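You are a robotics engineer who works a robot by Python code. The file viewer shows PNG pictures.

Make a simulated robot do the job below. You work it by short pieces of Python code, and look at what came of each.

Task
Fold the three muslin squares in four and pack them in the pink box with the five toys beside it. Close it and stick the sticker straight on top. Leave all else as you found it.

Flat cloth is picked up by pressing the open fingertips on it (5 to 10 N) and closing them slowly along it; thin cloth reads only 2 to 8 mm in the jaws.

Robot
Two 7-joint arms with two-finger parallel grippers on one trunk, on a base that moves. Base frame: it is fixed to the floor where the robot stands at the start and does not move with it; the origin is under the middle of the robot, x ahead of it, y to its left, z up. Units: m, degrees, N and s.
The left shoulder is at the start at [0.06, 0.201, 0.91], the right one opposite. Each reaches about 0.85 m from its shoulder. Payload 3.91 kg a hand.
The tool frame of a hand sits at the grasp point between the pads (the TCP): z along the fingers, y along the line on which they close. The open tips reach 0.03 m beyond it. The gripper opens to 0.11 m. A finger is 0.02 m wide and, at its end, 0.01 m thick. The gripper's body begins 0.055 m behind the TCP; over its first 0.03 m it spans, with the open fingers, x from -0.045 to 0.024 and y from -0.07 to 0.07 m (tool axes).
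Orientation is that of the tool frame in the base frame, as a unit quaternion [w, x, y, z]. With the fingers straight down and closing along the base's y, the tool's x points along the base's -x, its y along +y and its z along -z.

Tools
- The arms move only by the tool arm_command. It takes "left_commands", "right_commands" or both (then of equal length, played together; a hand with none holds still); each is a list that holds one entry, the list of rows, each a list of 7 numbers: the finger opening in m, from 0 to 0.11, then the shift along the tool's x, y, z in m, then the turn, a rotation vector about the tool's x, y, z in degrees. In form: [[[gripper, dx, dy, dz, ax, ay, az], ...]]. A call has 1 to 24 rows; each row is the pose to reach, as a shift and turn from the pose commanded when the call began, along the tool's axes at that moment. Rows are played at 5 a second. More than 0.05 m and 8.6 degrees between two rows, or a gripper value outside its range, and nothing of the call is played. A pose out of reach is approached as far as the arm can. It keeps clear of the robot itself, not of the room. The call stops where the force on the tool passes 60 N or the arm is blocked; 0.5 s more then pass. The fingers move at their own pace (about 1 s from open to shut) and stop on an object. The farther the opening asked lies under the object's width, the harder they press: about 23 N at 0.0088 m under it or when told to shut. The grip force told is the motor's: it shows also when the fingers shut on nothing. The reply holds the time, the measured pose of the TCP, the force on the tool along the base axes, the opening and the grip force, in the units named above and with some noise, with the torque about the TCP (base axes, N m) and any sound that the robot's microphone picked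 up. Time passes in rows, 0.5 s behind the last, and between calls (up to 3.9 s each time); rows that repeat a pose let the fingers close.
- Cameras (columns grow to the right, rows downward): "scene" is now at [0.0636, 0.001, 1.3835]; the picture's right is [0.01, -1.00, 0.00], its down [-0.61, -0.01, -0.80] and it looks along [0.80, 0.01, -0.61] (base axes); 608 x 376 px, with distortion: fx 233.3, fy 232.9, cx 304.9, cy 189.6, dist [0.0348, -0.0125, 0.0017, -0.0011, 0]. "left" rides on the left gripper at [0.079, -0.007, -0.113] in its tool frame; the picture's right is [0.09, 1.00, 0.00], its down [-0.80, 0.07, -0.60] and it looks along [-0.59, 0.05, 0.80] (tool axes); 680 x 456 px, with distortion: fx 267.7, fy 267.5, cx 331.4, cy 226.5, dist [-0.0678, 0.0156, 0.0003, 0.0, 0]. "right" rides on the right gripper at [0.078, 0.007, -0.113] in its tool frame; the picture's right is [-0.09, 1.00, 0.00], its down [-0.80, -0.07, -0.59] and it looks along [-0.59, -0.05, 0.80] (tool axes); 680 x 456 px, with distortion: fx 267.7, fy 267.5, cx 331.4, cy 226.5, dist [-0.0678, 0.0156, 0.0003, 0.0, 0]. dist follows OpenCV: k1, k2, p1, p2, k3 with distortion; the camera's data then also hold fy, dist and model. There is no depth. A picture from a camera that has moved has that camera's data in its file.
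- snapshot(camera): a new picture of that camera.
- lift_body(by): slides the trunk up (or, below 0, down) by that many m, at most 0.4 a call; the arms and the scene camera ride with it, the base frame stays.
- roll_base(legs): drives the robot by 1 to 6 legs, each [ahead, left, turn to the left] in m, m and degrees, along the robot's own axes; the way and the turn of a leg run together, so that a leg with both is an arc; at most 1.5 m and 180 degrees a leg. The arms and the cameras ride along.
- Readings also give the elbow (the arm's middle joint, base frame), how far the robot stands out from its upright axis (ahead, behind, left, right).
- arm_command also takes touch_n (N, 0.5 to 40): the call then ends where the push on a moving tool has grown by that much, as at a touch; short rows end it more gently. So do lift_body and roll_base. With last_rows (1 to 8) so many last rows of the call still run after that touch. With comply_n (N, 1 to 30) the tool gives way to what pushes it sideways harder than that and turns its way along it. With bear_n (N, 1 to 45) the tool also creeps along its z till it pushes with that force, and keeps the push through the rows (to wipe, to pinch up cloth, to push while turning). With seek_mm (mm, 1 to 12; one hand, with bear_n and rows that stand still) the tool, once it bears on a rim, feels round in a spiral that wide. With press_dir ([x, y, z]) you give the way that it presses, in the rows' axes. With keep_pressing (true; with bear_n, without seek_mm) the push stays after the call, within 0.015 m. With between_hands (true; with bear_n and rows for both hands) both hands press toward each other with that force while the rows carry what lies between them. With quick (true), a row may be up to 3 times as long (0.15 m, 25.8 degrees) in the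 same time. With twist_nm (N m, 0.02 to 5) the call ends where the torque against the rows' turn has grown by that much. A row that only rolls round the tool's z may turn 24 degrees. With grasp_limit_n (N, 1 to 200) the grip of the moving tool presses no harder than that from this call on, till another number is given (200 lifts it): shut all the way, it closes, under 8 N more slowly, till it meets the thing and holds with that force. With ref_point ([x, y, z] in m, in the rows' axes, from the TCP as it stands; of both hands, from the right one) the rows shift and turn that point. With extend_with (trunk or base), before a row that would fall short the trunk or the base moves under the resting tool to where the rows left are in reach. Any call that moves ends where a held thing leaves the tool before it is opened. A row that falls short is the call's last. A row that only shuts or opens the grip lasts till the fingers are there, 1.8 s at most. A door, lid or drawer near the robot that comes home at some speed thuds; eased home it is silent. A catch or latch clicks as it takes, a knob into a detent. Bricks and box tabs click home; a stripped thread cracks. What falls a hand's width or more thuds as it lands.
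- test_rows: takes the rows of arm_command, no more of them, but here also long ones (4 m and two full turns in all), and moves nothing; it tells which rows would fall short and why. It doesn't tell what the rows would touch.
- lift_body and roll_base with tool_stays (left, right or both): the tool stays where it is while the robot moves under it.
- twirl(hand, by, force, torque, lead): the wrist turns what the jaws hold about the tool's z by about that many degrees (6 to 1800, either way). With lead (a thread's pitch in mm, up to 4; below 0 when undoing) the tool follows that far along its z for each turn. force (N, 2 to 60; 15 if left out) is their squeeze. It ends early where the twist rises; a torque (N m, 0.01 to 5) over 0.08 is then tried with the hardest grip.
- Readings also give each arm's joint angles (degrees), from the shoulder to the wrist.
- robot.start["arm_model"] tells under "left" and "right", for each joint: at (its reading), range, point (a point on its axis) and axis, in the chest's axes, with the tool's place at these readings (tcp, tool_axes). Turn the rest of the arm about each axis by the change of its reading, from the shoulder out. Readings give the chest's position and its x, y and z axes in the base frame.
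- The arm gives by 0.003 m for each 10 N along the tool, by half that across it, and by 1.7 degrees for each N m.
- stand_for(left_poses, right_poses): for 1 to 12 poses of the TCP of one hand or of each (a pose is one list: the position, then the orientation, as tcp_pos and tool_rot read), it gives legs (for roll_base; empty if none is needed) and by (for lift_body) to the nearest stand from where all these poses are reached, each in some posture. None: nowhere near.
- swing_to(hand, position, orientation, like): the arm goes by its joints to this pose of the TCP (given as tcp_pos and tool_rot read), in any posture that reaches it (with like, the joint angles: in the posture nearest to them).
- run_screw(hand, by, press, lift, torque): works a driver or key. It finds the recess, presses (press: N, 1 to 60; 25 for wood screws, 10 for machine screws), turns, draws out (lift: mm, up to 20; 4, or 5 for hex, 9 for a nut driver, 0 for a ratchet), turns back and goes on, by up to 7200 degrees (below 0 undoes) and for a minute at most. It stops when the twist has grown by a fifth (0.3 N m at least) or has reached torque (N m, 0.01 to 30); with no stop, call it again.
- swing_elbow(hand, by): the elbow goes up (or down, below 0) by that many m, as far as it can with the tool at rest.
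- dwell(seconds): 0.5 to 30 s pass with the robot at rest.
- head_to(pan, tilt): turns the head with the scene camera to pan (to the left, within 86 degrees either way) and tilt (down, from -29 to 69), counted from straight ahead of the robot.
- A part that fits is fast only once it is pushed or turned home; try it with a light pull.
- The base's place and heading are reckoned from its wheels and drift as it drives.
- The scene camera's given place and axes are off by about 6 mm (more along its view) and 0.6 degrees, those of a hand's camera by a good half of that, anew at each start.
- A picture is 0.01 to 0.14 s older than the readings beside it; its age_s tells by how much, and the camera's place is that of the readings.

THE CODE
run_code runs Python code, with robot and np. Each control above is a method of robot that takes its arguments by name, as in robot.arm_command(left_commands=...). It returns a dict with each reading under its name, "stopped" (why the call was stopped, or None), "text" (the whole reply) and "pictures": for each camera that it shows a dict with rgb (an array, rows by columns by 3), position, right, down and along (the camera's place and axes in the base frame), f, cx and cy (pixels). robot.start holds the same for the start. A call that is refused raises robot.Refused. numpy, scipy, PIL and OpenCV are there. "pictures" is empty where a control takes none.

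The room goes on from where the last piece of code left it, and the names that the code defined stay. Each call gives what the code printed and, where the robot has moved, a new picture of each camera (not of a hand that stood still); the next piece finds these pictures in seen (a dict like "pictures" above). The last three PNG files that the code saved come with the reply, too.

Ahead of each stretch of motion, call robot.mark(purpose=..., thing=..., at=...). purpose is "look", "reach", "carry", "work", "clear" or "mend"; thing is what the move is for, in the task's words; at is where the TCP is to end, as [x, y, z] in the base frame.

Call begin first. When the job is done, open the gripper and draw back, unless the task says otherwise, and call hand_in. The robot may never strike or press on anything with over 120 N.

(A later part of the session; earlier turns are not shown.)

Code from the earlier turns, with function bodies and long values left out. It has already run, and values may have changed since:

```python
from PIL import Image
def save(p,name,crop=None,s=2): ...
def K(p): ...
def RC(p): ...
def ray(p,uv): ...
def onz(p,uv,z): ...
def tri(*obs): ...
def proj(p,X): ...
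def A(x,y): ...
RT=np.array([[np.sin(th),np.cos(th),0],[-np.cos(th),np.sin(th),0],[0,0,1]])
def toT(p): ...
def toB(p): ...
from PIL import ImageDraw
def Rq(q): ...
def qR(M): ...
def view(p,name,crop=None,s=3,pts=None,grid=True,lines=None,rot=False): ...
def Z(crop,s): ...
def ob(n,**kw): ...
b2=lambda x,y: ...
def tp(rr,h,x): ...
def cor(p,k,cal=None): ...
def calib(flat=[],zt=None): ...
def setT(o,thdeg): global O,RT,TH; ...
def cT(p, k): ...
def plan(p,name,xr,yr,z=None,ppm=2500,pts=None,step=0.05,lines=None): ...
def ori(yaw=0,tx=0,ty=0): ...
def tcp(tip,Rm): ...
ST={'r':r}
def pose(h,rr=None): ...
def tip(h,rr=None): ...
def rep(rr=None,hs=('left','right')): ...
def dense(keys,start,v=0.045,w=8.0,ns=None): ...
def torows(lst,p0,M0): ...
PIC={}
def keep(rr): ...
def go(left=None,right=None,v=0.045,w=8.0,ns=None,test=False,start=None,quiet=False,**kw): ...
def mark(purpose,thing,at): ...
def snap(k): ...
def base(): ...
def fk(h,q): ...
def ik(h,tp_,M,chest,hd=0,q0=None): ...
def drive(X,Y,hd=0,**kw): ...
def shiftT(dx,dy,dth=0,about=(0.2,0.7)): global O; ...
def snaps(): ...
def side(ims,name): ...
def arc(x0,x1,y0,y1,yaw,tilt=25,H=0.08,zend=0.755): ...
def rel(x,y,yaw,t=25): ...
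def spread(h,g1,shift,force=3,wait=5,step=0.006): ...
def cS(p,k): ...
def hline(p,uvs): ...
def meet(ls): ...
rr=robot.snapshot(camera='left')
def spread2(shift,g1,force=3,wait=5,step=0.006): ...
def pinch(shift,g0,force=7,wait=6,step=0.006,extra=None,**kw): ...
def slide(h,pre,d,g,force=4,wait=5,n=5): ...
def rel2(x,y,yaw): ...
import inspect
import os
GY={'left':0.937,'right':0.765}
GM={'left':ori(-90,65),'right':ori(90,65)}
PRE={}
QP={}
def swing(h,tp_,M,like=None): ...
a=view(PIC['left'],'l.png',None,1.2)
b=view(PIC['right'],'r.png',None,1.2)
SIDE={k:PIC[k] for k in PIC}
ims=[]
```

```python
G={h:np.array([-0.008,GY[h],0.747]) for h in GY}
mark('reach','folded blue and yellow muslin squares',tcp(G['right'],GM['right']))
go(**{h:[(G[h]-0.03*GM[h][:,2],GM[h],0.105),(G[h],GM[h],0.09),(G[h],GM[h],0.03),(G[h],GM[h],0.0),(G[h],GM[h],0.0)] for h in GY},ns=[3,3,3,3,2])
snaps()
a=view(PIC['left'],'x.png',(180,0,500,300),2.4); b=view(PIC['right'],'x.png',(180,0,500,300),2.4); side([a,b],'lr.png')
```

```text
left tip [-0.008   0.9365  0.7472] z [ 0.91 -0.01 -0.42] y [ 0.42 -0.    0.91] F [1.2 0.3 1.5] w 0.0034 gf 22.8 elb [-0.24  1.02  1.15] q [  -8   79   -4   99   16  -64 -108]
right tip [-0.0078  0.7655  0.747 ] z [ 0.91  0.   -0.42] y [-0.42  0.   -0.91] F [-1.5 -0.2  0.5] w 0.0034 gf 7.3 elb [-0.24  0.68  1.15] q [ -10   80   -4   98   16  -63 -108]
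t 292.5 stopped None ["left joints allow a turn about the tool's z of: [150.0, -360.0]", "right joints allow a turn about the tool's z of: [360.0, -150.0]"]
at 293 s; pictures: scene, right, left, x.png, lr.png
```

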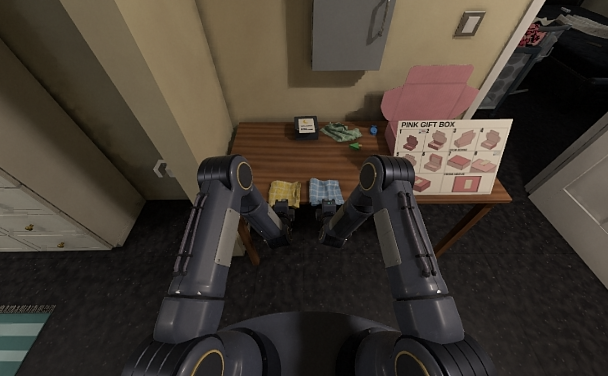

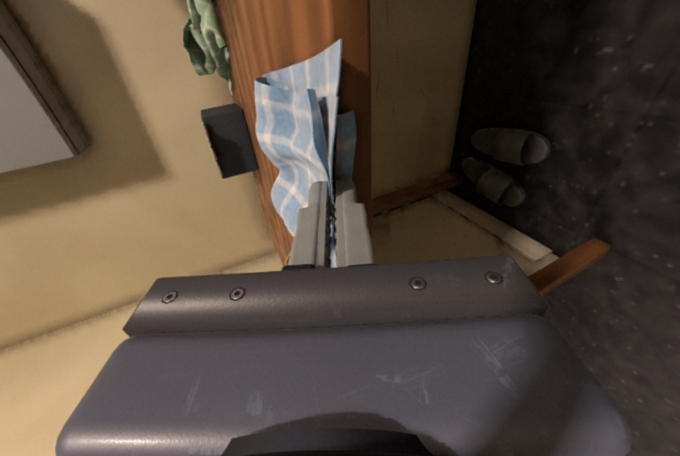

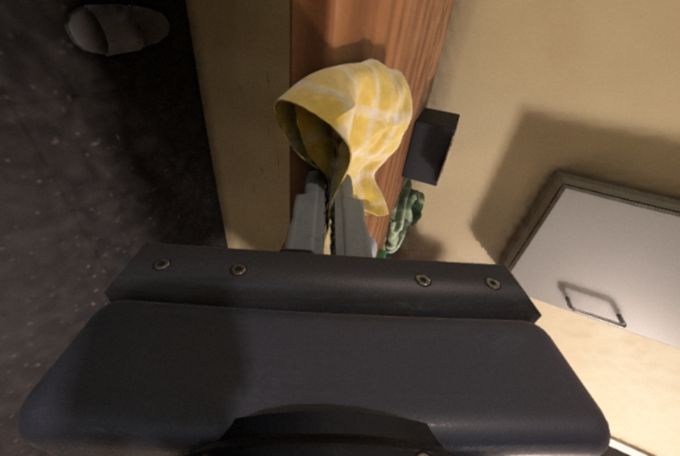

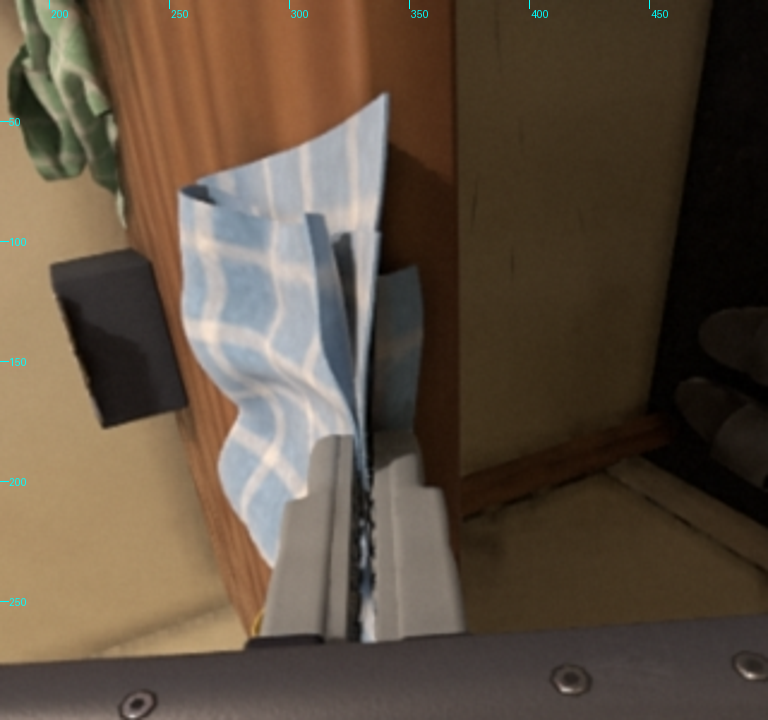

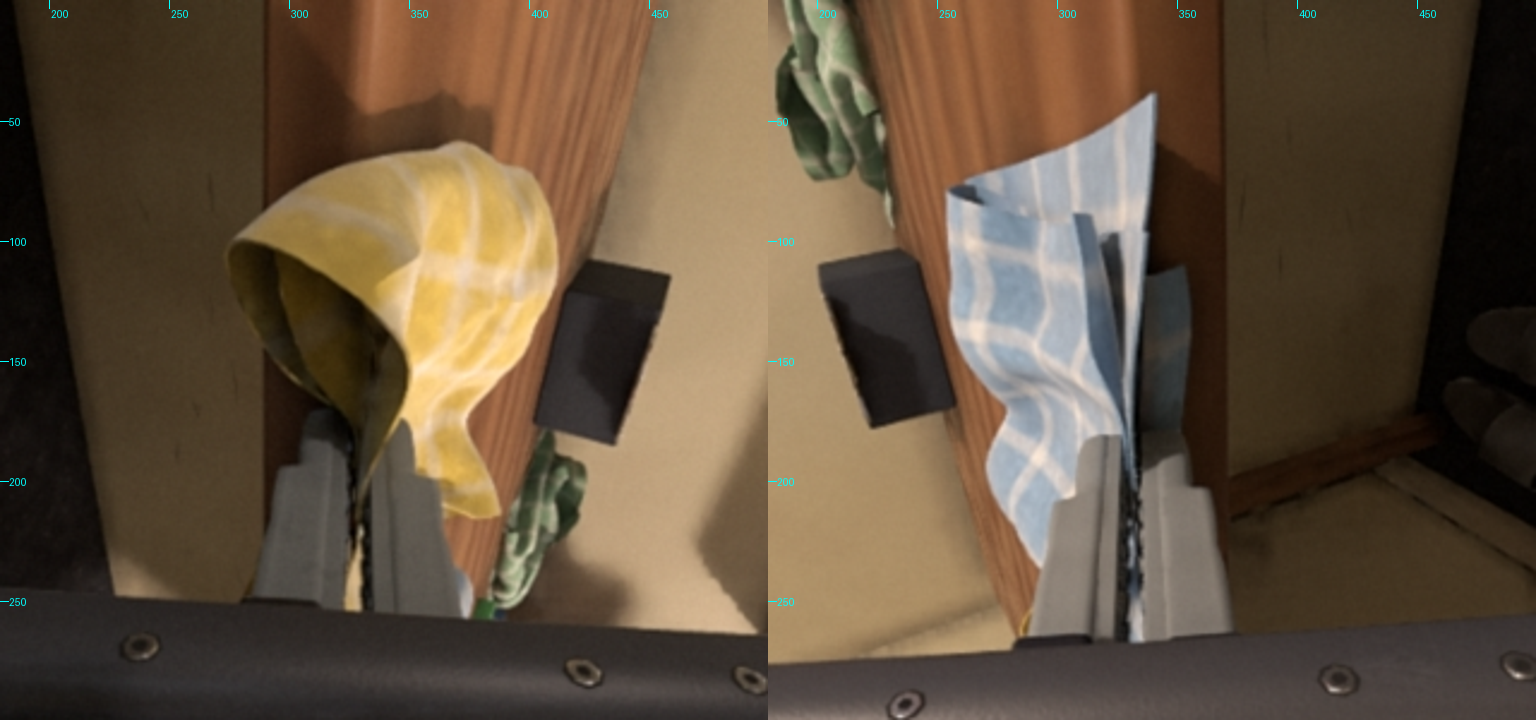

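```python
p=dict(PIC['right']); p['rgb']=np.clip(255*(np.asarray(p['rgb'])/255.)**0.6,0,255)
a=view(p,'x.png',(280,25,390,270),5)
p2=dict(SIDE['right']); p2['rgb']=np.clip(255*(np.asarray(p2['rgb'])/255.)**0.6,0,255)
b=view(p2,'x.png',(300,25,410,270),5)
side([a,b],'lr.png')
os.remove('x.png')
for uv in [(353,110),(354,140),(353,178),(340,38),(337,95),(308,88)]:
    print(uv,[onz(PIC['right'],uv,z).round(3) for z in (0.725,0.74,0.755,0.77)])
```

```text
(353, 110) [array([0.002, 0.723, 0.725]), array([-0.026,  0.716,  0.74 ]), array([-0.055,  0.709,  0.755]), array([-0.083,  0.702,  0.77 ])]
(354, 140) [array([0.003, 0.741, 0.725]), array([-0.026,  0.73 ,  0.74 ]), array([-0.054,  0.719,  0.755]), array([-0.083,  0.709,  0.77 ])]
(353, 178) [array([0.007, 0.768, 0.725]), array([-0.023,  0.752,  0.74 ]), array([-0.052,  0.735,  0.755]), array([-0.081,  0.719,  0.77 ])]
(340, 38) [array([0.013, 0.688, 0.725]), array([-0.018,  0.688,  0.74 ]), array([-0.048,  0.688,  0.755]), array([-0.079,  0.688,  0.77 ])]
(337, 95) [array([0.022, 0.718, 0.725]), array([-0.01 ,  0.712,  0.74 ]), array([-0.043,  0.706,  0.755]), array([-0.075,  0.7  ,  0.77 ])]
(308, 88) [array([0.074, 0.719, 0.725]), array([0.031, 0.712, 0.74 ]), array([-0.012,  0.706,  0.755]), array([-0.055,  0.7  ,  0.77 ])]
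at 293 s; pictures: lr.png
```

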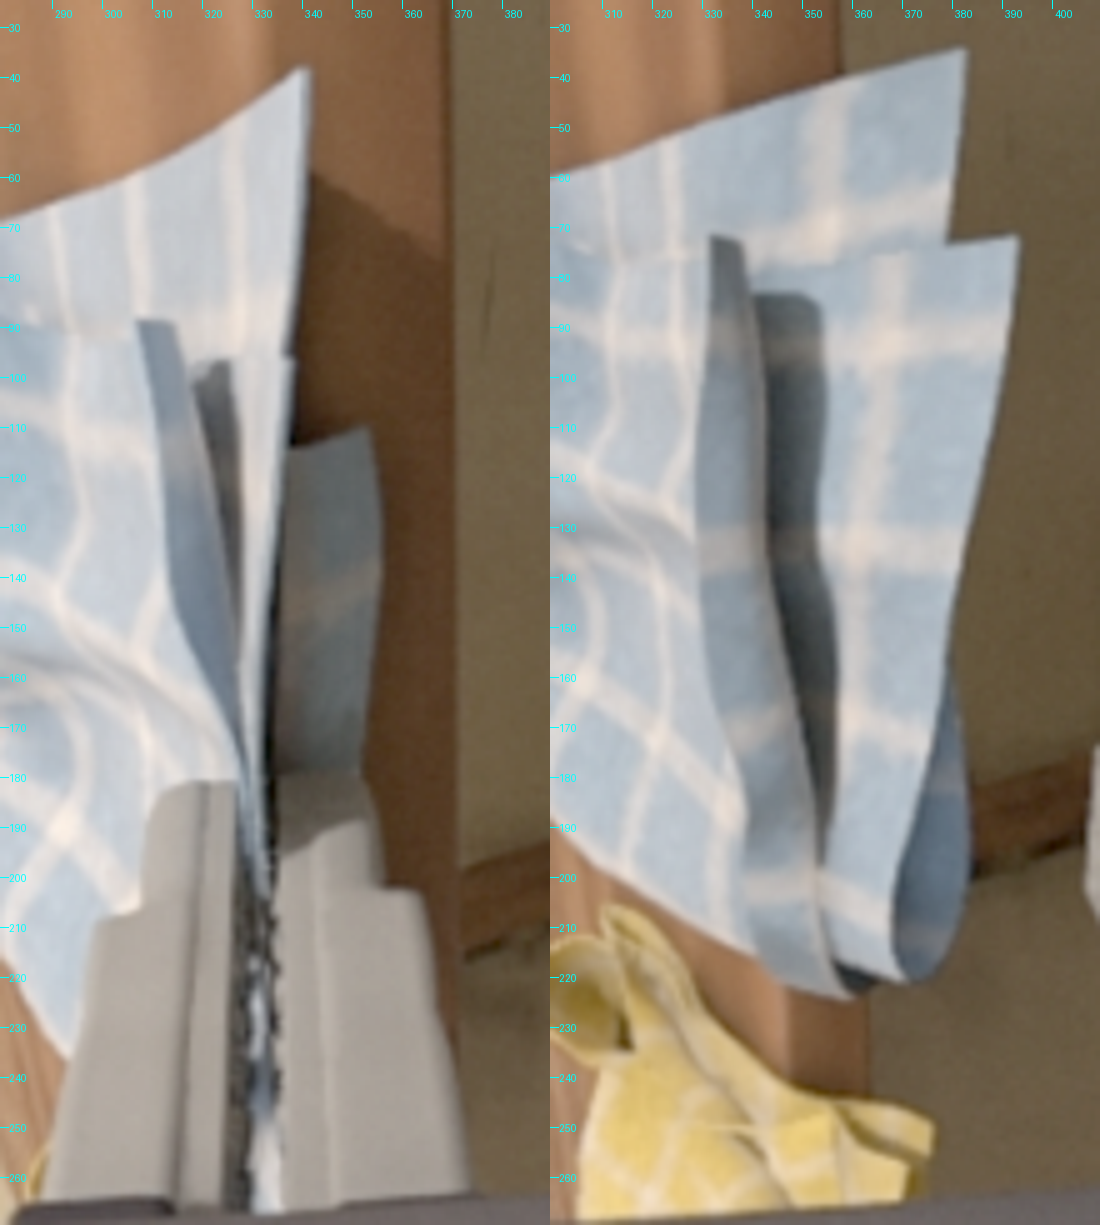

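```python
def gam(p,g=0.6):
    p=dict(p); p['rgb']=np.clip(255*(np.asarray(p['rgb'])/255.)**g,0,255); return p
a=view(gam(PIC['left'],0.5),'lr.png',(260,50,400,260),5)
b=view(gam(SIDE['left'],0.5),'lr.png',(260,40,400,250),5)
side([a,b],'lr.png')
```

```text
at 293 s; pictures: lr.png
```

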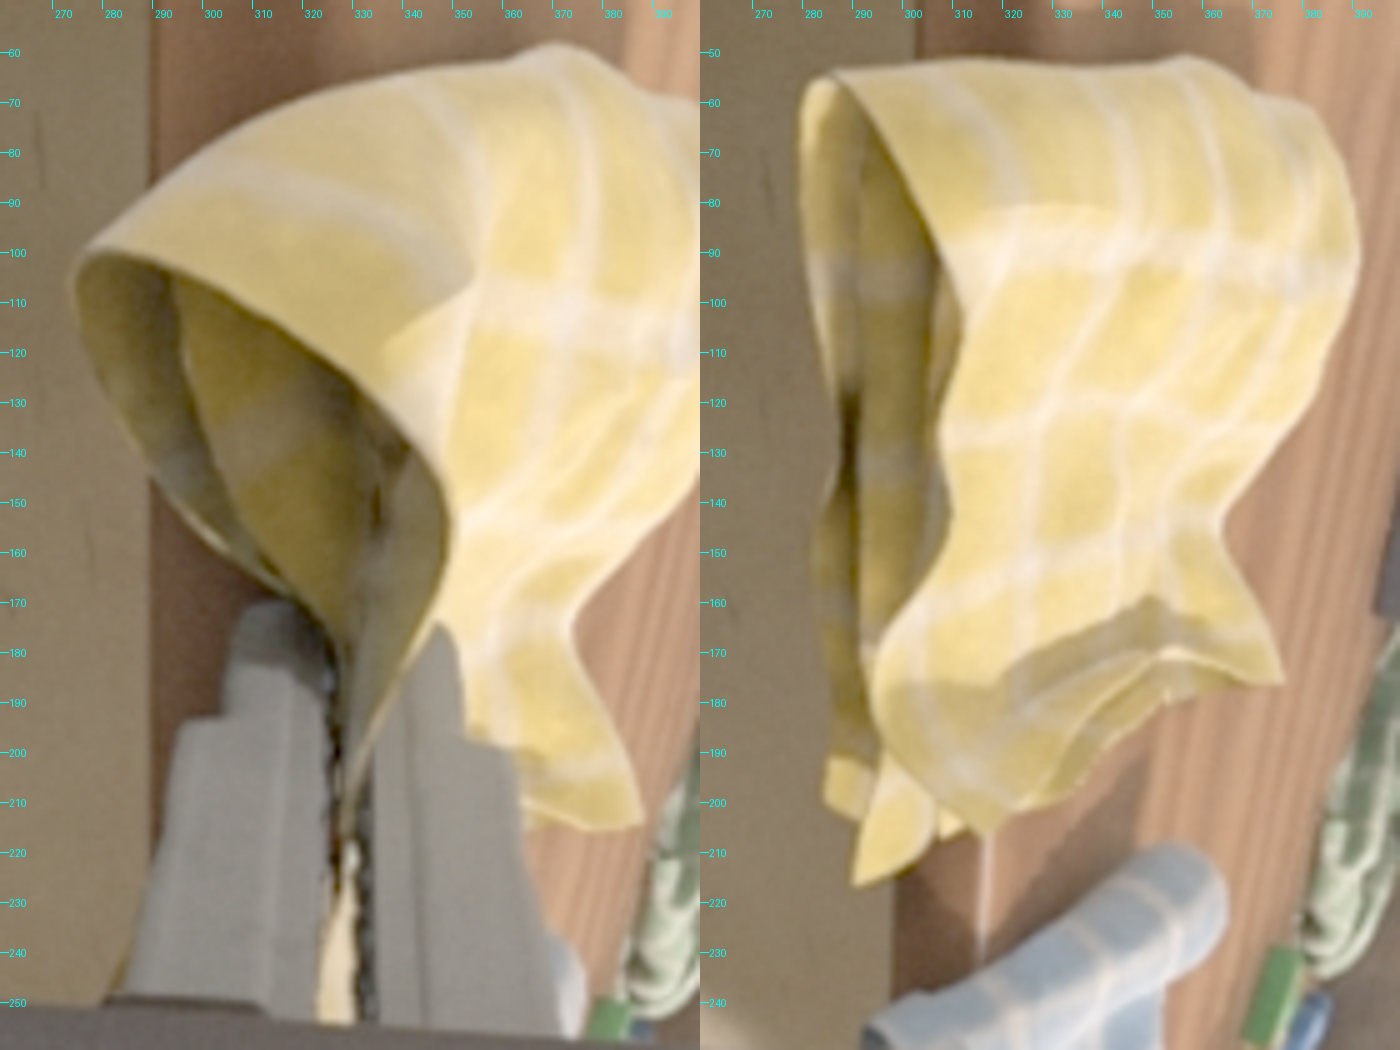

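```python
for h in ('left','right'):
    p,M=pose(h); t=p+.03*M[:,2]
    print(h,[ (d,proj(PIC[h],np.array([t-d*M[:,2]+0.01*M[:,0]]))[0].round(1)) for d in (0,.005,.01,.015,.02,.03,.04)])
a=view(gam(PIC['left'],0.4),'lr.png',(295,150,355,230),14)
```

```text
left [(0, array([332.7, 171.4])), (0.005, array([332.8, 175.2])), (0.01, array([332.9, 179.2])), (0.015, array([332.9, 183.5])), (0.02, array([333., 188.])), (0.03, array([333.2, 197.9])), (0.04, array([333.4, 209.1]))]
right [(0, array([330.5, 177.9])), (0.005, array([330.4, 181.8])), (0.01, array([330.3, 185.9])), (0.015, array([330.3, 190.3])), (0.02, array([330.2, 194.9])), (0.03, array([330., 205.])), (0.04, array([329.8, 216.5]))]
at 293 s; pictures: lr.png
```

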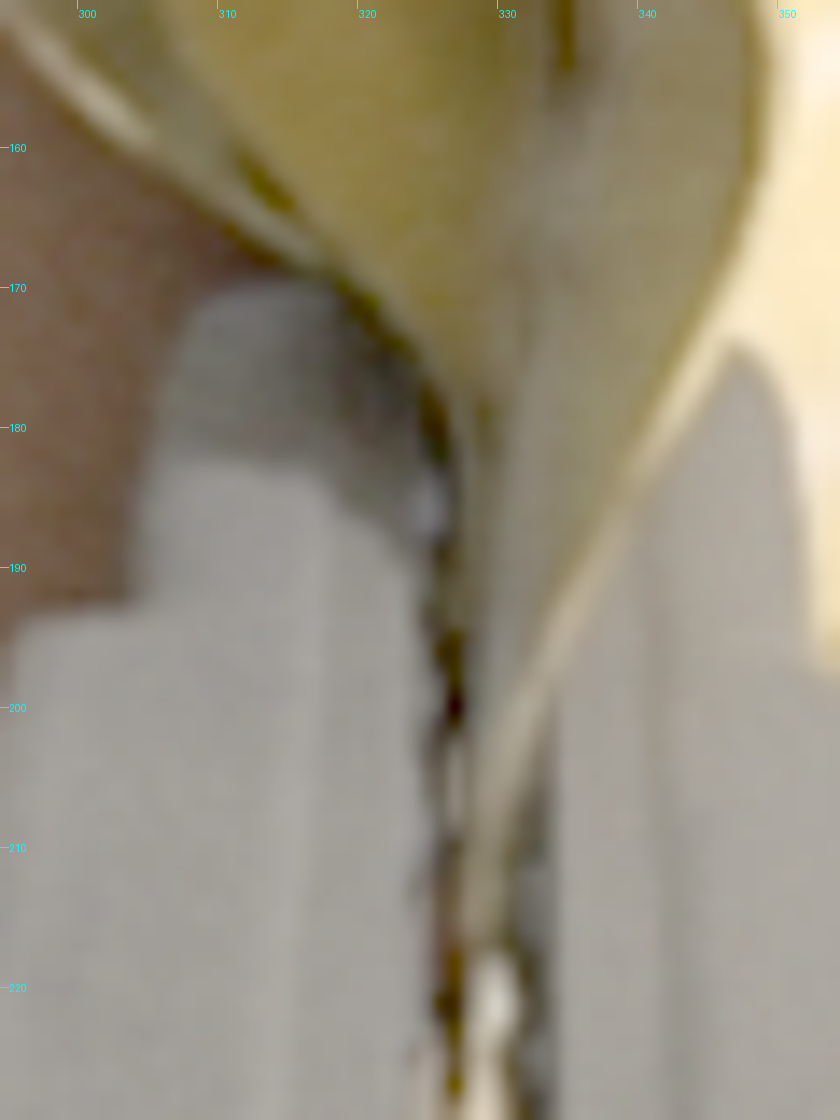

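```python
YW={'left':-90,'right':90}
mark('carry','folded blue and yellow muslin squares',[0.05,0.765,0.89])
go(**{h:[([0.0,GY[h],0.785],ori(YW[h],58),0),([0.04,GY[h],0.83],ori(YW[h],48),0),([0.06,GY[h],0.88],ori(YW[h],40),0)] for h in GY},v=0.025)
snaps()
a=view(PIC['left'],'lr.png',(150,0,500,300),2.3); b=view(PIC['right'],'lr.png',(170,0,520,300),2.3); side([a,b],'lr.png')
view(PIC['scene'],'s.png',(240,120,400,240),7)
```

```text
left tip [0.0603 0.9376 0.8802] z [ 0.64  0.   -0.77] y [0.77 0.   0.64] F [ 0.4  0.  -0.3] w 0.0031 gf 23.0 elb [-0.32  0.94  1.27] q [-36  63 -39  84  19   7 -89]
right tip [0.06   0.7643 0.8803] z [ 0.64 -0.   -0.77] y [-0.77  0.   -0.64] F [-1.1 -0.1 -0.2] w 0.0031 gf 7.0 elb [-0.34  0.82  1.25] q [ -44   72  -55   82   70   16 -128]
t 296.0 stopped None ["left joints allow a turn about the tool's z of: [160.0, -10.0]", "right joints allow a turn about the tool's z of: [0.0, -160.0]"]
at 297 s; pictures: scene, right, left, lr.png, s.png
```

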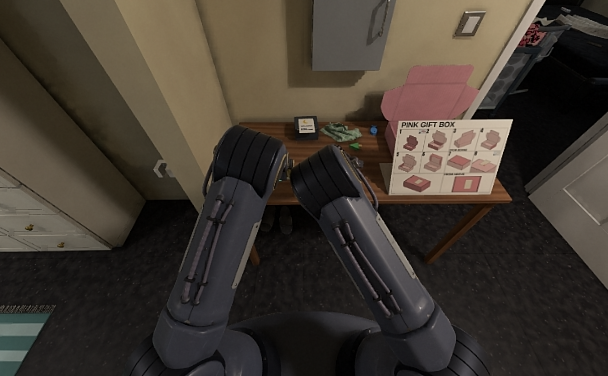

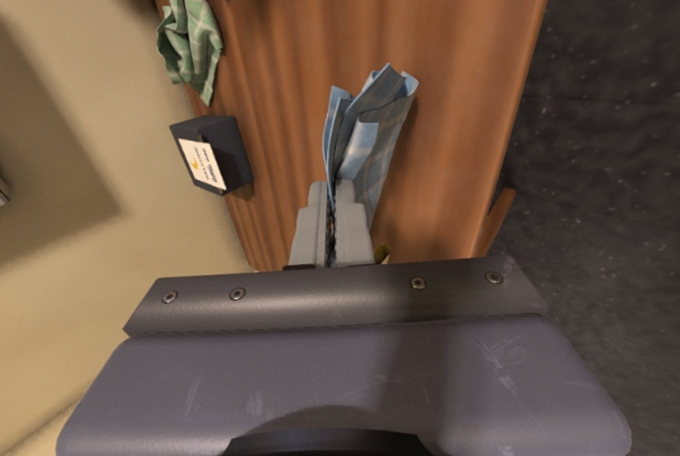

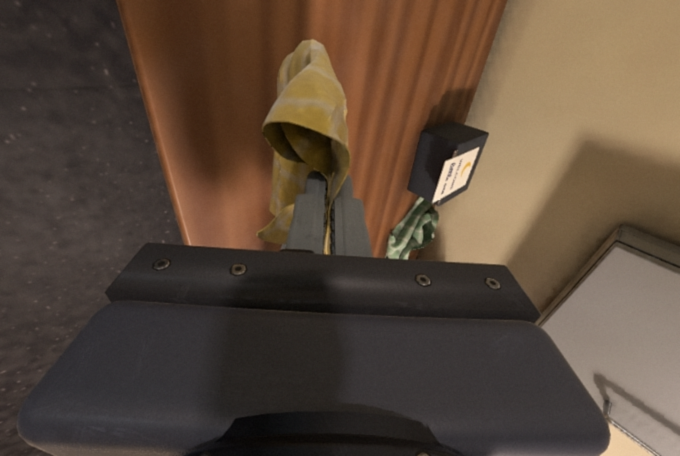

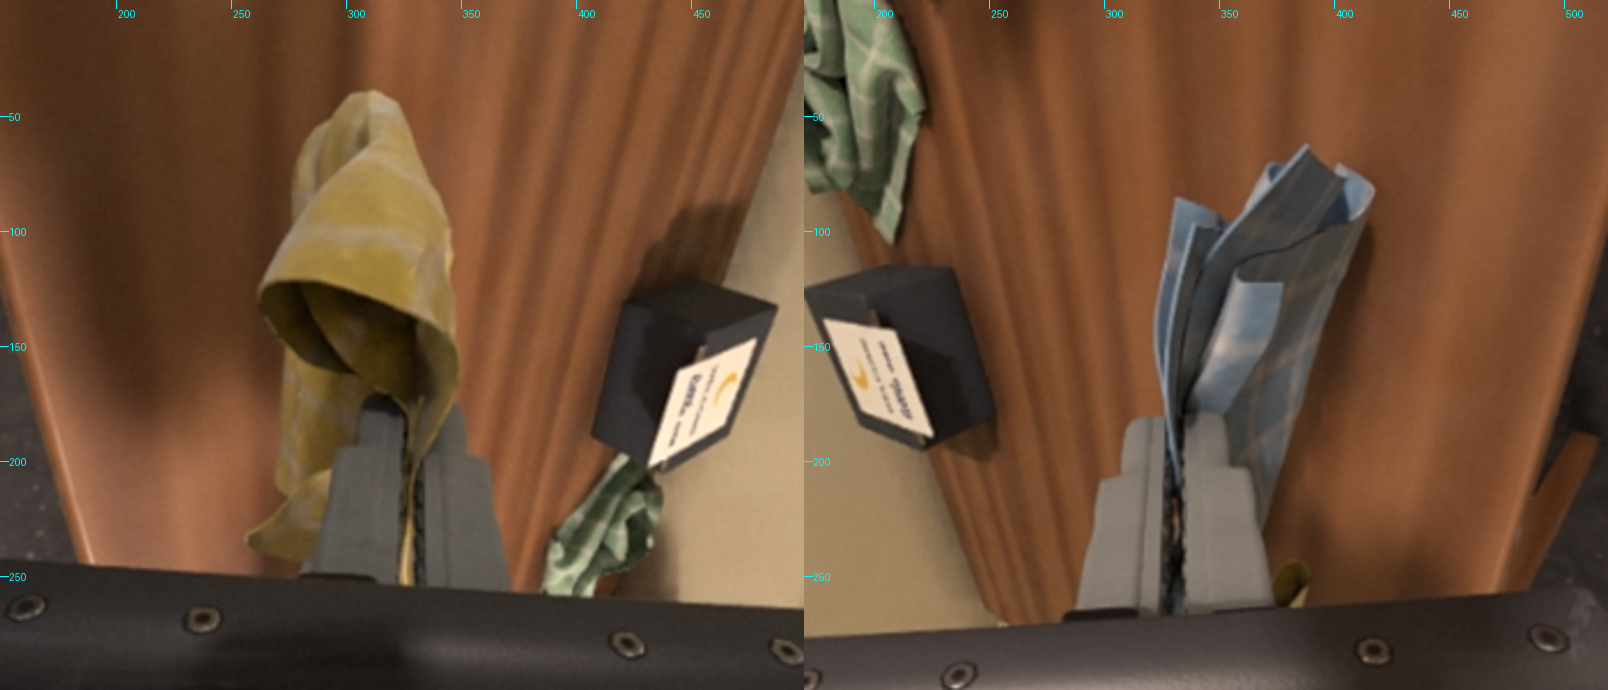

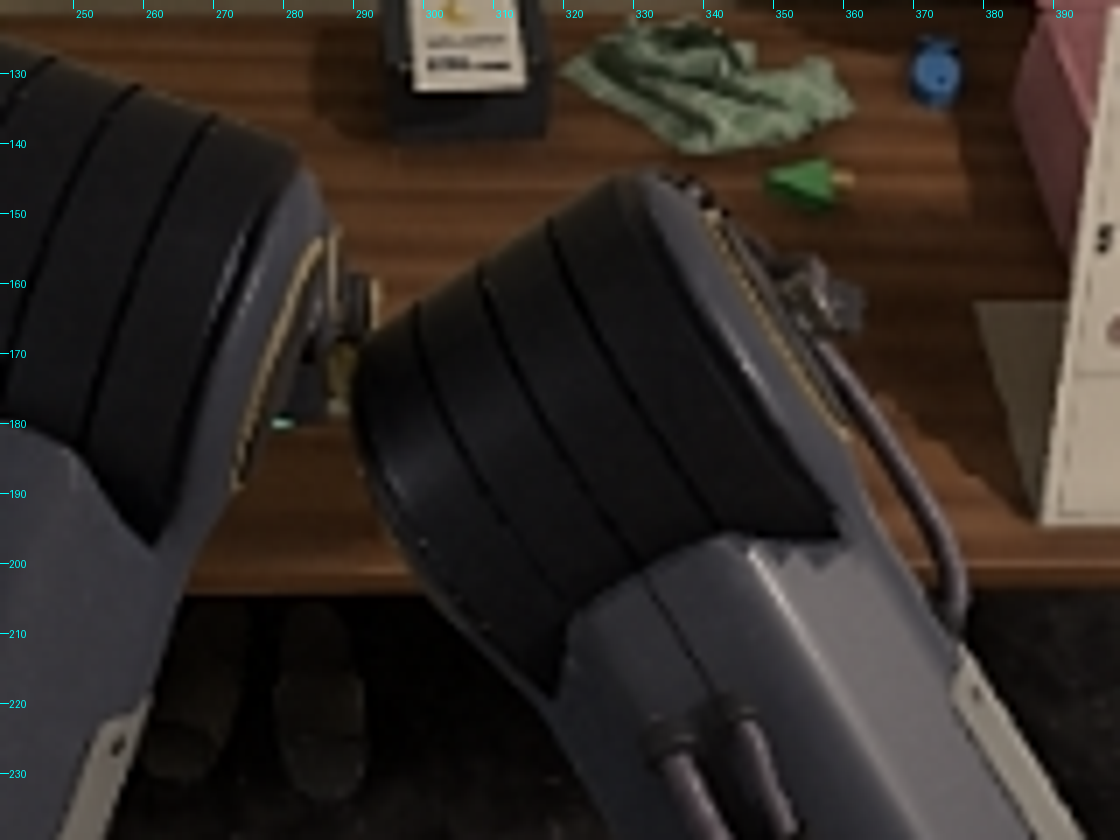

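```python
HANG={k:PIC[k] for k in PIC}
ch,hd=base(); print(ch,hd)
CAR={'right':np.array([-0.07,0.71,1.135]),'left':np.array([-0.07,1.06,0.98])}
QC={}
for h in CAR:
    q0=np.array(ST['r'][h+'_joint angles'])
    q,e,pts=ik(h,CAR[h],ori(0),ch,hd,[-13,48,1,70,-10,68,0]); QC[h]=q
    print(h,' from',q0,'to',q.round(),round(e,2))
    for s in np.linspace(0,1,7):
        a,b,p=fk(h,q0+(q-q0)*s); print('  ',(a+ch+.03*b[:,2]).round(3),b[:,2].round(2),(p[3]+ch).round(2))
for bx,by in ((-0.27,0.38),(-0.29,0.38)):
  for h in CAR:
    for t,M in (([0.34,0.17,0.85],ori(0)),([0.34,0.26,0.76],ori(0,0,-35)),([0.34,0.17,0.85],ori(0,0,-10))):
        q,e,pts=ik(h,t,M,[bx,by,1.069],0,[-13,48,1,70,-10,68,0]); print(bx,h,t,q.round(),round(e,1),pts[3].round(2),pts[5].round(2))
print(robot.test_rows(right_commands=[[[0,0,0,0,0,0,0]]])['text'])
```

```text
[-0.6244  0.8526  1.0689] -1.017695137766367
right  from [ -44.5   71.6  -54.8   82.1   70.2   16.4 -128.5] to [-18.  39.   1.  51. -20.  96.  17.] 0.0
   [0.061 0.775 0.883] [ 0.64  0.01 -0.76] [-0.34  0.83  1.25]
   [0.035 0.836 0.885] [ 0.47  0.22 -0.86] [-0.33  0.79  1.27]
   [0.005 0.869 0.913] [ 0.28  0.34 -0.9 ] [-0.33  0.76  1.28]
   [-0.021  0.869  0.956] [ 0.12  0.36 -0.93] [-0.33  0.72  1.3 ]
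   [-0.039  0.84   1.009] [ 0.03  0.29 -0.96] [-0.34  0.69  1.31]
   [-0.052  0.788  1.068] [-0.    0.16 -0.99] [-0.35  0.65  1.33]
   [-0.068  0.72   1.135] [-0.  0. -1.] [-0.36  0.62  1.34]
left  from [-35.9  62.9 -39.2  83.6  19.4   7.  -88.9] to [ -4.  38.   0.  76. -22.  69.  13.] 0.0
   [0.058 0.948 0.883] [ 0.65  0.01 -0.76] [-0.32  0.94  1.27]
   [0.035 0.95  0.875] [ 0.51 -0.05 -0.86] [-0.32  0.98  1.28]
   [0.012 0.957 0.88 ] [ 0.38 -0.09 -0.92] [-0.32  1.01  1.29]
   [-0.01   0.973  0.895] [ 0.26 -0.11 -0.96] [-0.32  1.04  1.3 ]
   [-0.031  0.998  0.918] [ 0.16 -0.1  -0.98] [-0.33  1.08  1.31]
   [-0.052  1.03   0.946] [ 0.07 -0.06 -1.  ] [-0.34  1.11  1.32]
   [-0.074  1.07   0.98 ] [-0. -0. -1.] [-0.36  1.13  1.32]
-0.27 right [0.34, 0.17, 0.85] [  0.  58.   0.  64. -23.  61.  12.] 0.0 [0.07 0.11 1.24] [0.34 0.17 1.09]
-0.27 right [0.34, 0.26, 0.76] [-17.  87.  -1.  44. -52.  79.  42.] 0.0 [0.11 0.26 1.12] [0.34 0.39 0.95]
-0.27 right [0.34, 0.17, 0.85] [ -4.  60.  -0.  64. -34.  63.  21.] 0.0 [0.08 0.14 1.24] [0.34 0.21 1.08]
-0.27 left [0.34, 0.17, 0.85] [-35.  99.   0.   4. -17.  84.  37.] 26.9 [0.06 0.38 1.09] [0.31 0.19 1.08]
-0.27 left [0.34, 0.26, 0.76] [-13.  84.   2.  48.  17.  46.   1.] 0.0 [0.12 0.52 1.13] [0.34 0.39 0.95]
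-0.27 left [0.34, 0.17, 0.85] [-33.  98.   1.   4. -10.  81.  34.] 10.4 [0.07 0.4  1.09] [0.33 0.22 1.08]
-0.29 right [0.34, 0.17, 0.85] [  0.  61.   0.  57. -23.  64.  10.] 0.0 [0.06 0.12 1.22] [0.34 0.17 1.09]
-0.29 right [0.34, 0.26, 0.76] [-16.  91.  -1.  34. -52.  82.  37.] 0.0 [0.09 0.27 1.1 ] [0.34 0.39 0.95]
-0.29 right [0.34, 0.17, 0.85] [ -3.  63.  -0.  57. -33.  66.  19.] 0.0 [0.07 0.14 1.22] [0.34 0.21 1.08]
-0.29 left [0.34, 0.17, 0.85] [-34.  99.   1.   4. -17.  81.  36.] 38.2 [0.04 0.39 1.09] [0.3  0.2  1.08]
-0.29 left [0.34, 0.26, 0.76] [-13.  88.   2.  39.  16.  51.   3.] 0.0 [0.1  0.52 1.11] [0.34 0.39 0.95]
-0.29 left [0.34, 0.17, 0.85] [-32.  98.   1.   4. -10.  79.  33.] 22.1 [0.05 0.4  1.09] [0.31 0.23 1.08]
every row is in reach
at 297 s; pictures: scene
```

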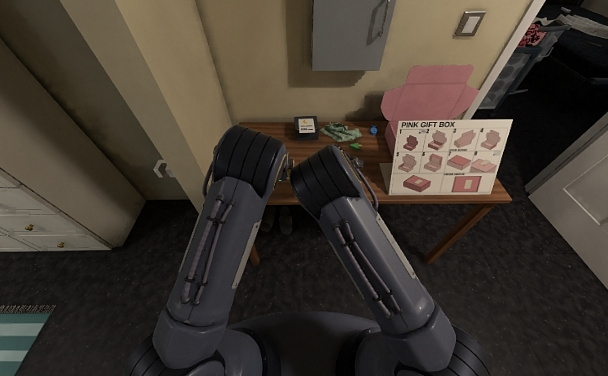

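```python
found=[]
for n,v in list(globals().items()):
    if isinstance(v,dict):
        if 'rgb' in v and 'position' in v: found.append((n,v))
        else:
            for k,w in v.items():
                if isinstance(w,dict) and 'rgb' in w and 'position' in w: found.append((n+'.'+str(k),w))
print(len(found),[n for n,_ in found])
ims=[]
for n,v in found:
    im=Image.fromarray(np.asarray(v['rgb']).astype('uint8')).resize((255,171)); ImageDraw.Draw(im).text((2,2),n,fill='red'); ims.append(im)
W=6; sheet=Image.new('RGB',(255*W,171*((len(ims)+W-1)//W)))
for i,im in enumerate(ims): sheet.paste(im,(255*(i%W),171*(i//W)))
sheet.save('sheet.png')
view(gam(PIC['scene']),'s.png',(400,180,530,280),8)
print(robot.start['text'])
```

```text
35 ['seen.scene', 'seen.right', 'seen.left', 'v', 'P.scene', 'P.right', 'P.left', 'S', 'Lp', 'Rp', 'P1.scene', 'P1.right', 'P1.left', 'S1', 'P2.scene', 'P2.right', 'P2.left', 'S2', 'L2', 'R2', 'S2T', 'PIC.scene', 'PIC.left', 'PIC.right', 'G1', 'S0', 'S1c', 'L2T', 'SIDE.scene', 'SIDE.left', 'SIDE.right', 'p2', 'HANG.scene', 'HANG.left', 'HANG.right']
clock: 0.0
left_tcp_pos: [0.4197, 0.149, 0.9593]
left_tool_rot: [-0.001, 0.0, 1.0, 0.0]
left_ft_force: [0.0, 0.0, 0.0]
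left_torque: [0.0, 0.0, 0.0]
left_grip_width: 0.1099
left_grasp_force: 0.1
left_joint angles: [-20.1, 15.3, 0.9, 94.3, -19.3, 78.5, 26.3]
left_elbow: [0.144, 0.284, 1.227]
right_tcp_pos: [0.4178, -0.1559, 0.9206]
right_tool_rot: [0.001, 0.0, 1.0, 0.001]
right_ft_force: [0.0, 0.0, 0.0]
right_torque: [0.0, 0.0, 0.0]
right_grip_width: 0.1099
right_grasp_force: 0.0
right_joint angles: [-15.8, 16.2, 2.9, 99.9, -20.8, 71.6, 26.6]
right_elbow: [0.151, -0.289, 1.224]
trunk travel left (down, up): [-0.354, 0.236]
robot x, y, heading: [-0.0034, 0.0041, 0.0]
stands out: [0.47, 0.29, 0.36, 0.36]
chest position: [0.0014, -0.0, 0.9101]
chest axes: [[1.0, 0.0, -0.0016], [0.0, 1.0, 0.0], [0.0016, 0.0, 1.0]]
head pan, tilt: [0.7, 37.2]
at 297 s; pictures: sheet.png, s.png
```

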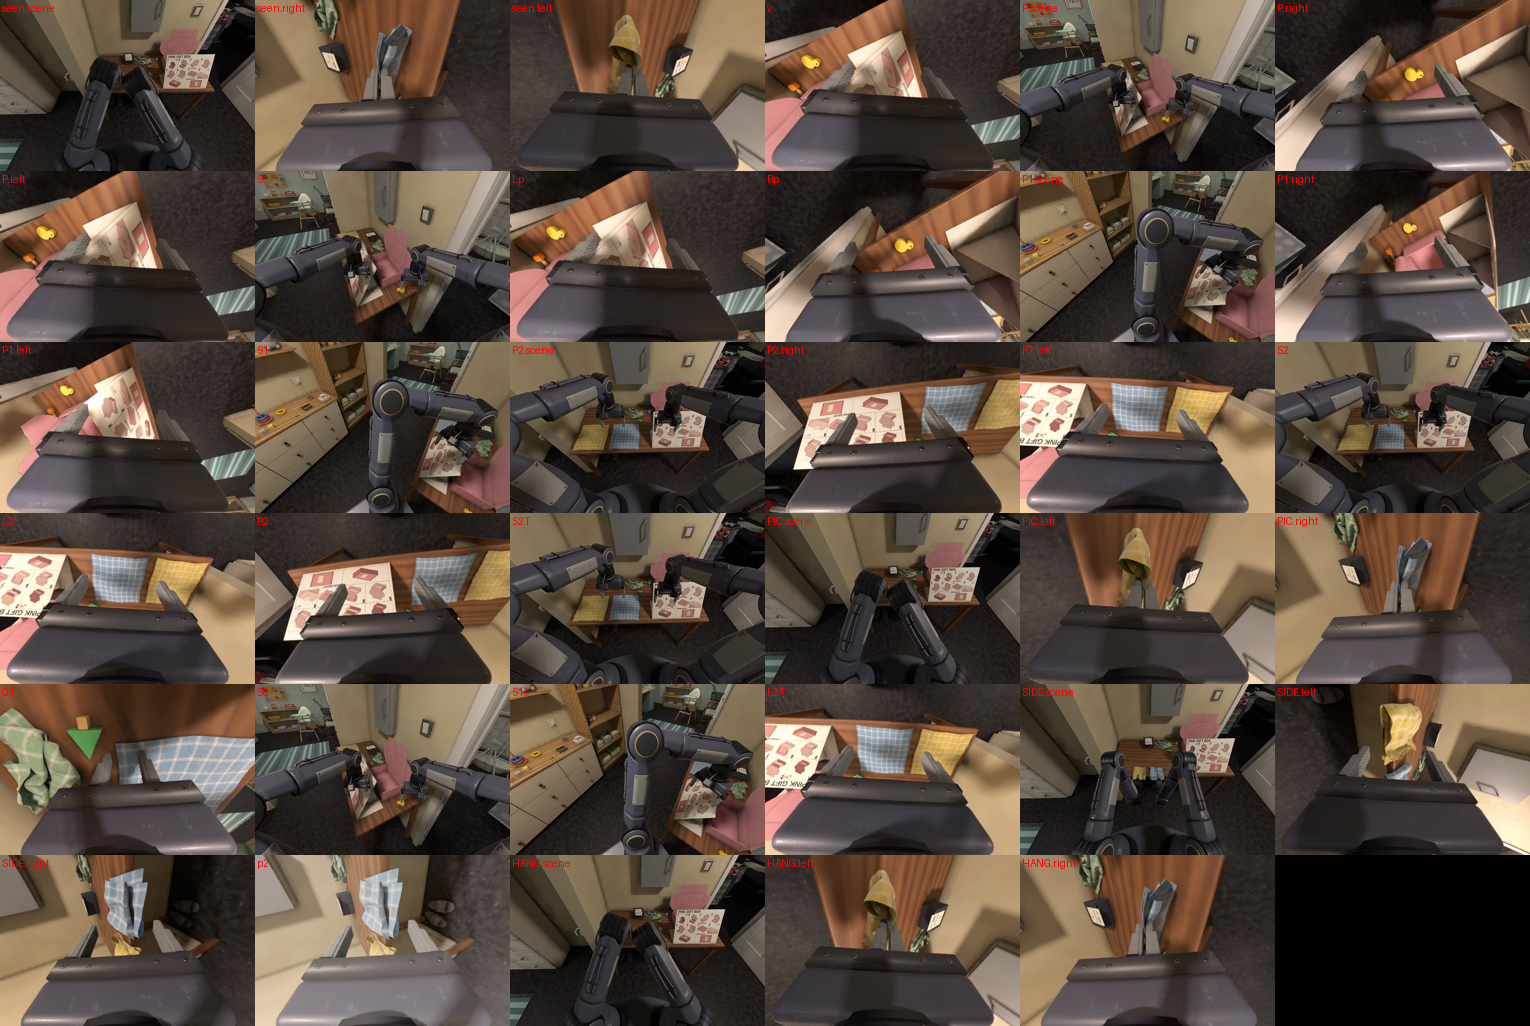

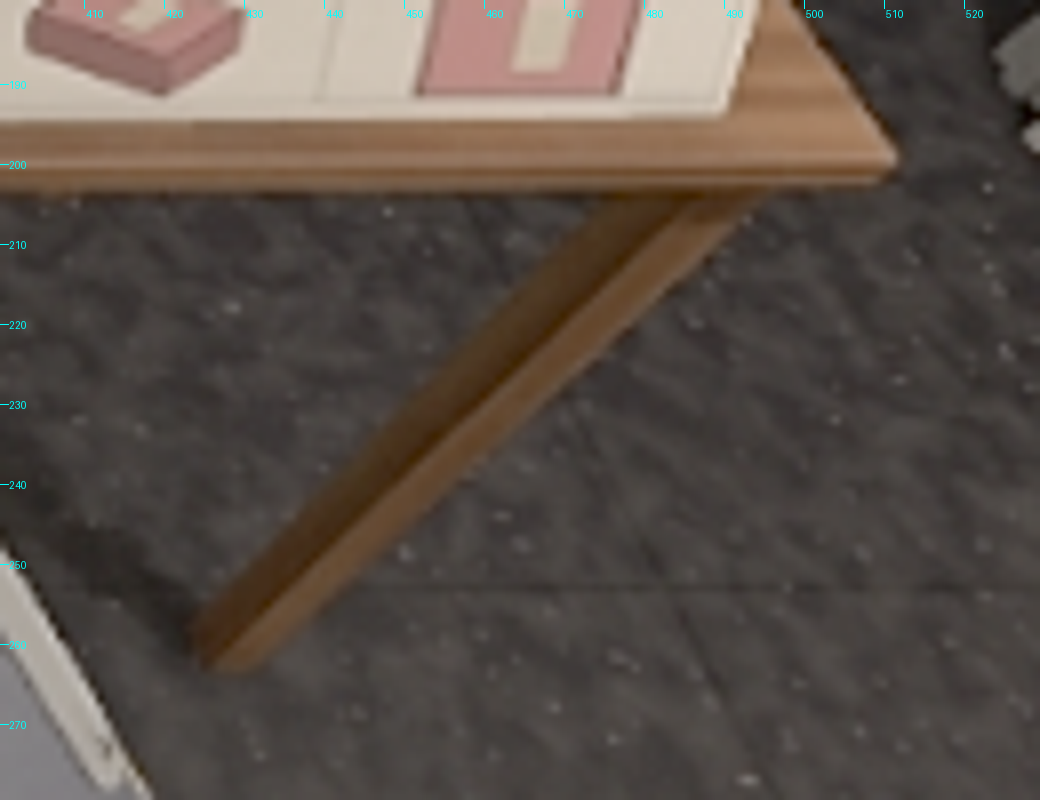

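```python
def fake(h,tp_,M):
    p=PIC[h]; c,M0=pose(h); A=M@M0.T; q=dict(p)
    q['position']=tcp(tp_,M)+A@(p['position']-c)
    for k in('right','down','along'): q[k]=A@np.array(p[k])
    return q
fl=fake('left',[0.0691,0.9597,0.8597],ori(-20)); fr=fake('right',[0.0595,0.7305,0.8594],ori(20))
for z in (0.15,0.3,0.45,0.6):
    print(z,[ (onz(fl,uv,z)-[-0.3295,0.746,0])[:2].round(2).tolist() for uv in [(123,0),(133,25),(158,39),(179,43),(200,42)]],[ (onz(fr,uv,z)-[-0.3295,0.746,0])[:2].round(2).tolist() for uv in [(316,0),(353,18),(403,23),(441,12),(462,0)]])
print([onz(PIC['scene'],uv,0).round(3) for uv in [(423,259),(425,263),(431,263)]])
print(PIC['scene']['position']-base()[0])
```

```text
0.15 [[0.11, -0.25], [0.16, -0.26], [0.21, -0.21], [0.23, -0.16], [0.25, -0.11]] [[0.25, -0.1], [0.26, 0.0], [0.23, 0.13], [0.19, 0.22], [0.15, 0.26]]
0.3 [[0.15, -0.17], [0.19, -0.17], [0.23, -0.14], [0.25, -0.09], [0.26, -0.05]] [[0.26, -0.09], [0.27, -0.0], [0.25, 0.1], [0.21, 0.17], [0.18, 0.2]]
0.45 [[0.18, -0.08], [0.22, -0.09], [0.25, -0.06], [0.26, -0.02], [0.27, 0.01]] [[0.27, -0.08], [0.28, -0.01], [0.26, 0.07], [0.23, 0.13], [0.21, 0.15]]
0.6 [[0.22, 0.0], [0.25, 0.0], [0.27, 0.02], [0.28, 0.05], [0.29, 0.07]] [[0.28, -0.06], [0.29, -0.02], [0.28, 0.04], [0.25, 0.08], [0.24, 0.1]]
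[array([0.048, 0.062, 0.   ]), array([0.021, 0.058, 0.   ]), array([0.02 , 0.019, 0.   ])]
[0.0476 0.002  0.4522]
at 297 s; pictures: none, as the robot has not moved
```

```python
ch,hd=base()
CAR={'left':np.array([ch[0]+0.52,ch[1]+0.29,0.92]),'right':np.array([ch[0]+0.55,ch[1]-0.03,1.065])}
mark('carry','folded blue and yellow muslin squares',[0.325,0.26,1.17])
for h in ('left','right'):
    q,e,pts=ik(h,CAR[h],ori(0),ch,hd,[-13,48,1,70,-10,68,0]); print(q.round(),e)
    swing(h,CAR[h],ori(0),q)
rr=keep(robot.lift_body(by=0.072)); rep(rr)
snaps()
a=view(PIC['left'],'lr.png',None,1.2); b=view(PIC['right'],'lr.png',None,1.2); side([a,b],'lr.png')
```

```text
[  8.  35.   0.  86. -24.  58.   6.] 0.00011449701524336982
Traceback (most recent call last):
  File "code104", line 6, in <module>
    swing(h,CAR[h],ori(0),q)
    ~~~~~^^^^^^^^^^^^^^^^^^^
  File "code93", line 3, in swing
    rr=keep(robot.swing_to(hand=h,position=[float(x) for x in toB(tcp(tp_,M))],orientation=qR(RT@M),**kw)); rep(rr,[h]); return rr
            ~~~~~~~~~~~~~~^^^^^^^^^^^^^^^^^^^^^^^^^^^^^^^^^^^^^^^^^^^^^^^^^^^^^^^^^^^^^^^^^^^^^^^^^^^^^^^
Refused: it found no way there; nothing moved
at 297 s; pictures: scene
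```

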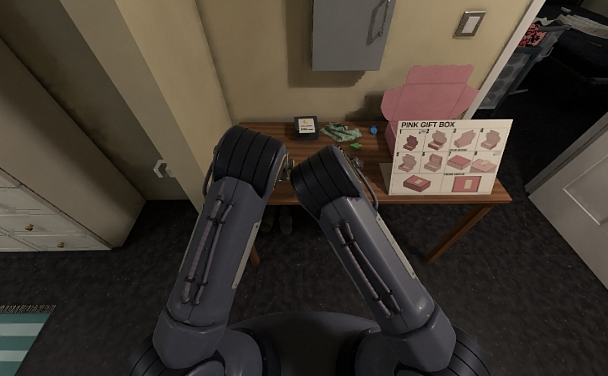

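```python
K={'left':[([0.0,1.02,0.90],ori(-70,10),0),(CAR['left'],ori(0),0)],'right':[([0.01,0.765,0.93],ori(70,10),0),(CAR['right'],ori(0),0)]}
D=go(**K,test=True)
D=go(left=K['left'],test=True)
D=go(right=K['right'],test=True)
```

```text
14 rows: every row is in reach
14 rows: every row is in reach
14 rows: every row is in reach
at 297 s; pictures: scene
```

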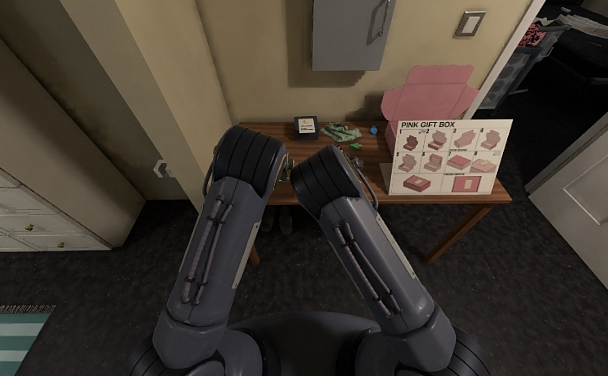

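```python
CAR['right'][1]=ch[1]-0.07
K={'left':[([0.0,1.02,0.90],ori(-70,10),0),(CAR['left'],ori(0),0)],'right':[([0.01,0.75,0.93],ori(70,10),0),(CAR['right'],ori(0),0)]}
go(**K,w=7)
snaps()
a=view(PIC['left'],'lr.png',None,1.2); b=view(PIC['right'],'lr.png',None,1.2); side([a,b],'lr.png')
```

```text
left tip [-0.1046  1.1428  0.9193] z [ 0. -0. -1.] y [ 0.  1. -0.] F [-0.1  0.2 -0.4] w 0.0031 gf 22.6 elb [-0.34  1.    1.31] q [-30  51 -63  87  29  60 -32]
right tip [-0.0749  0.7828  1.0654] z [-0. -0. -1.] y [-0.  1. -0.] F [-0.   0.2  0.1] w 0.0034 gf 7.4 elb [-0.38  0.85  1.27] q [-54  69 -90  61  52  96 -12]
t 300.7 stopped None ["left joints allow a turn about the tool's z of: [180.0, -50.0]", "right joints allow a turn about the tool's z of: [190.0, -180.0]"]
at 302 s; pictures: scene, right, left, lr.png
```

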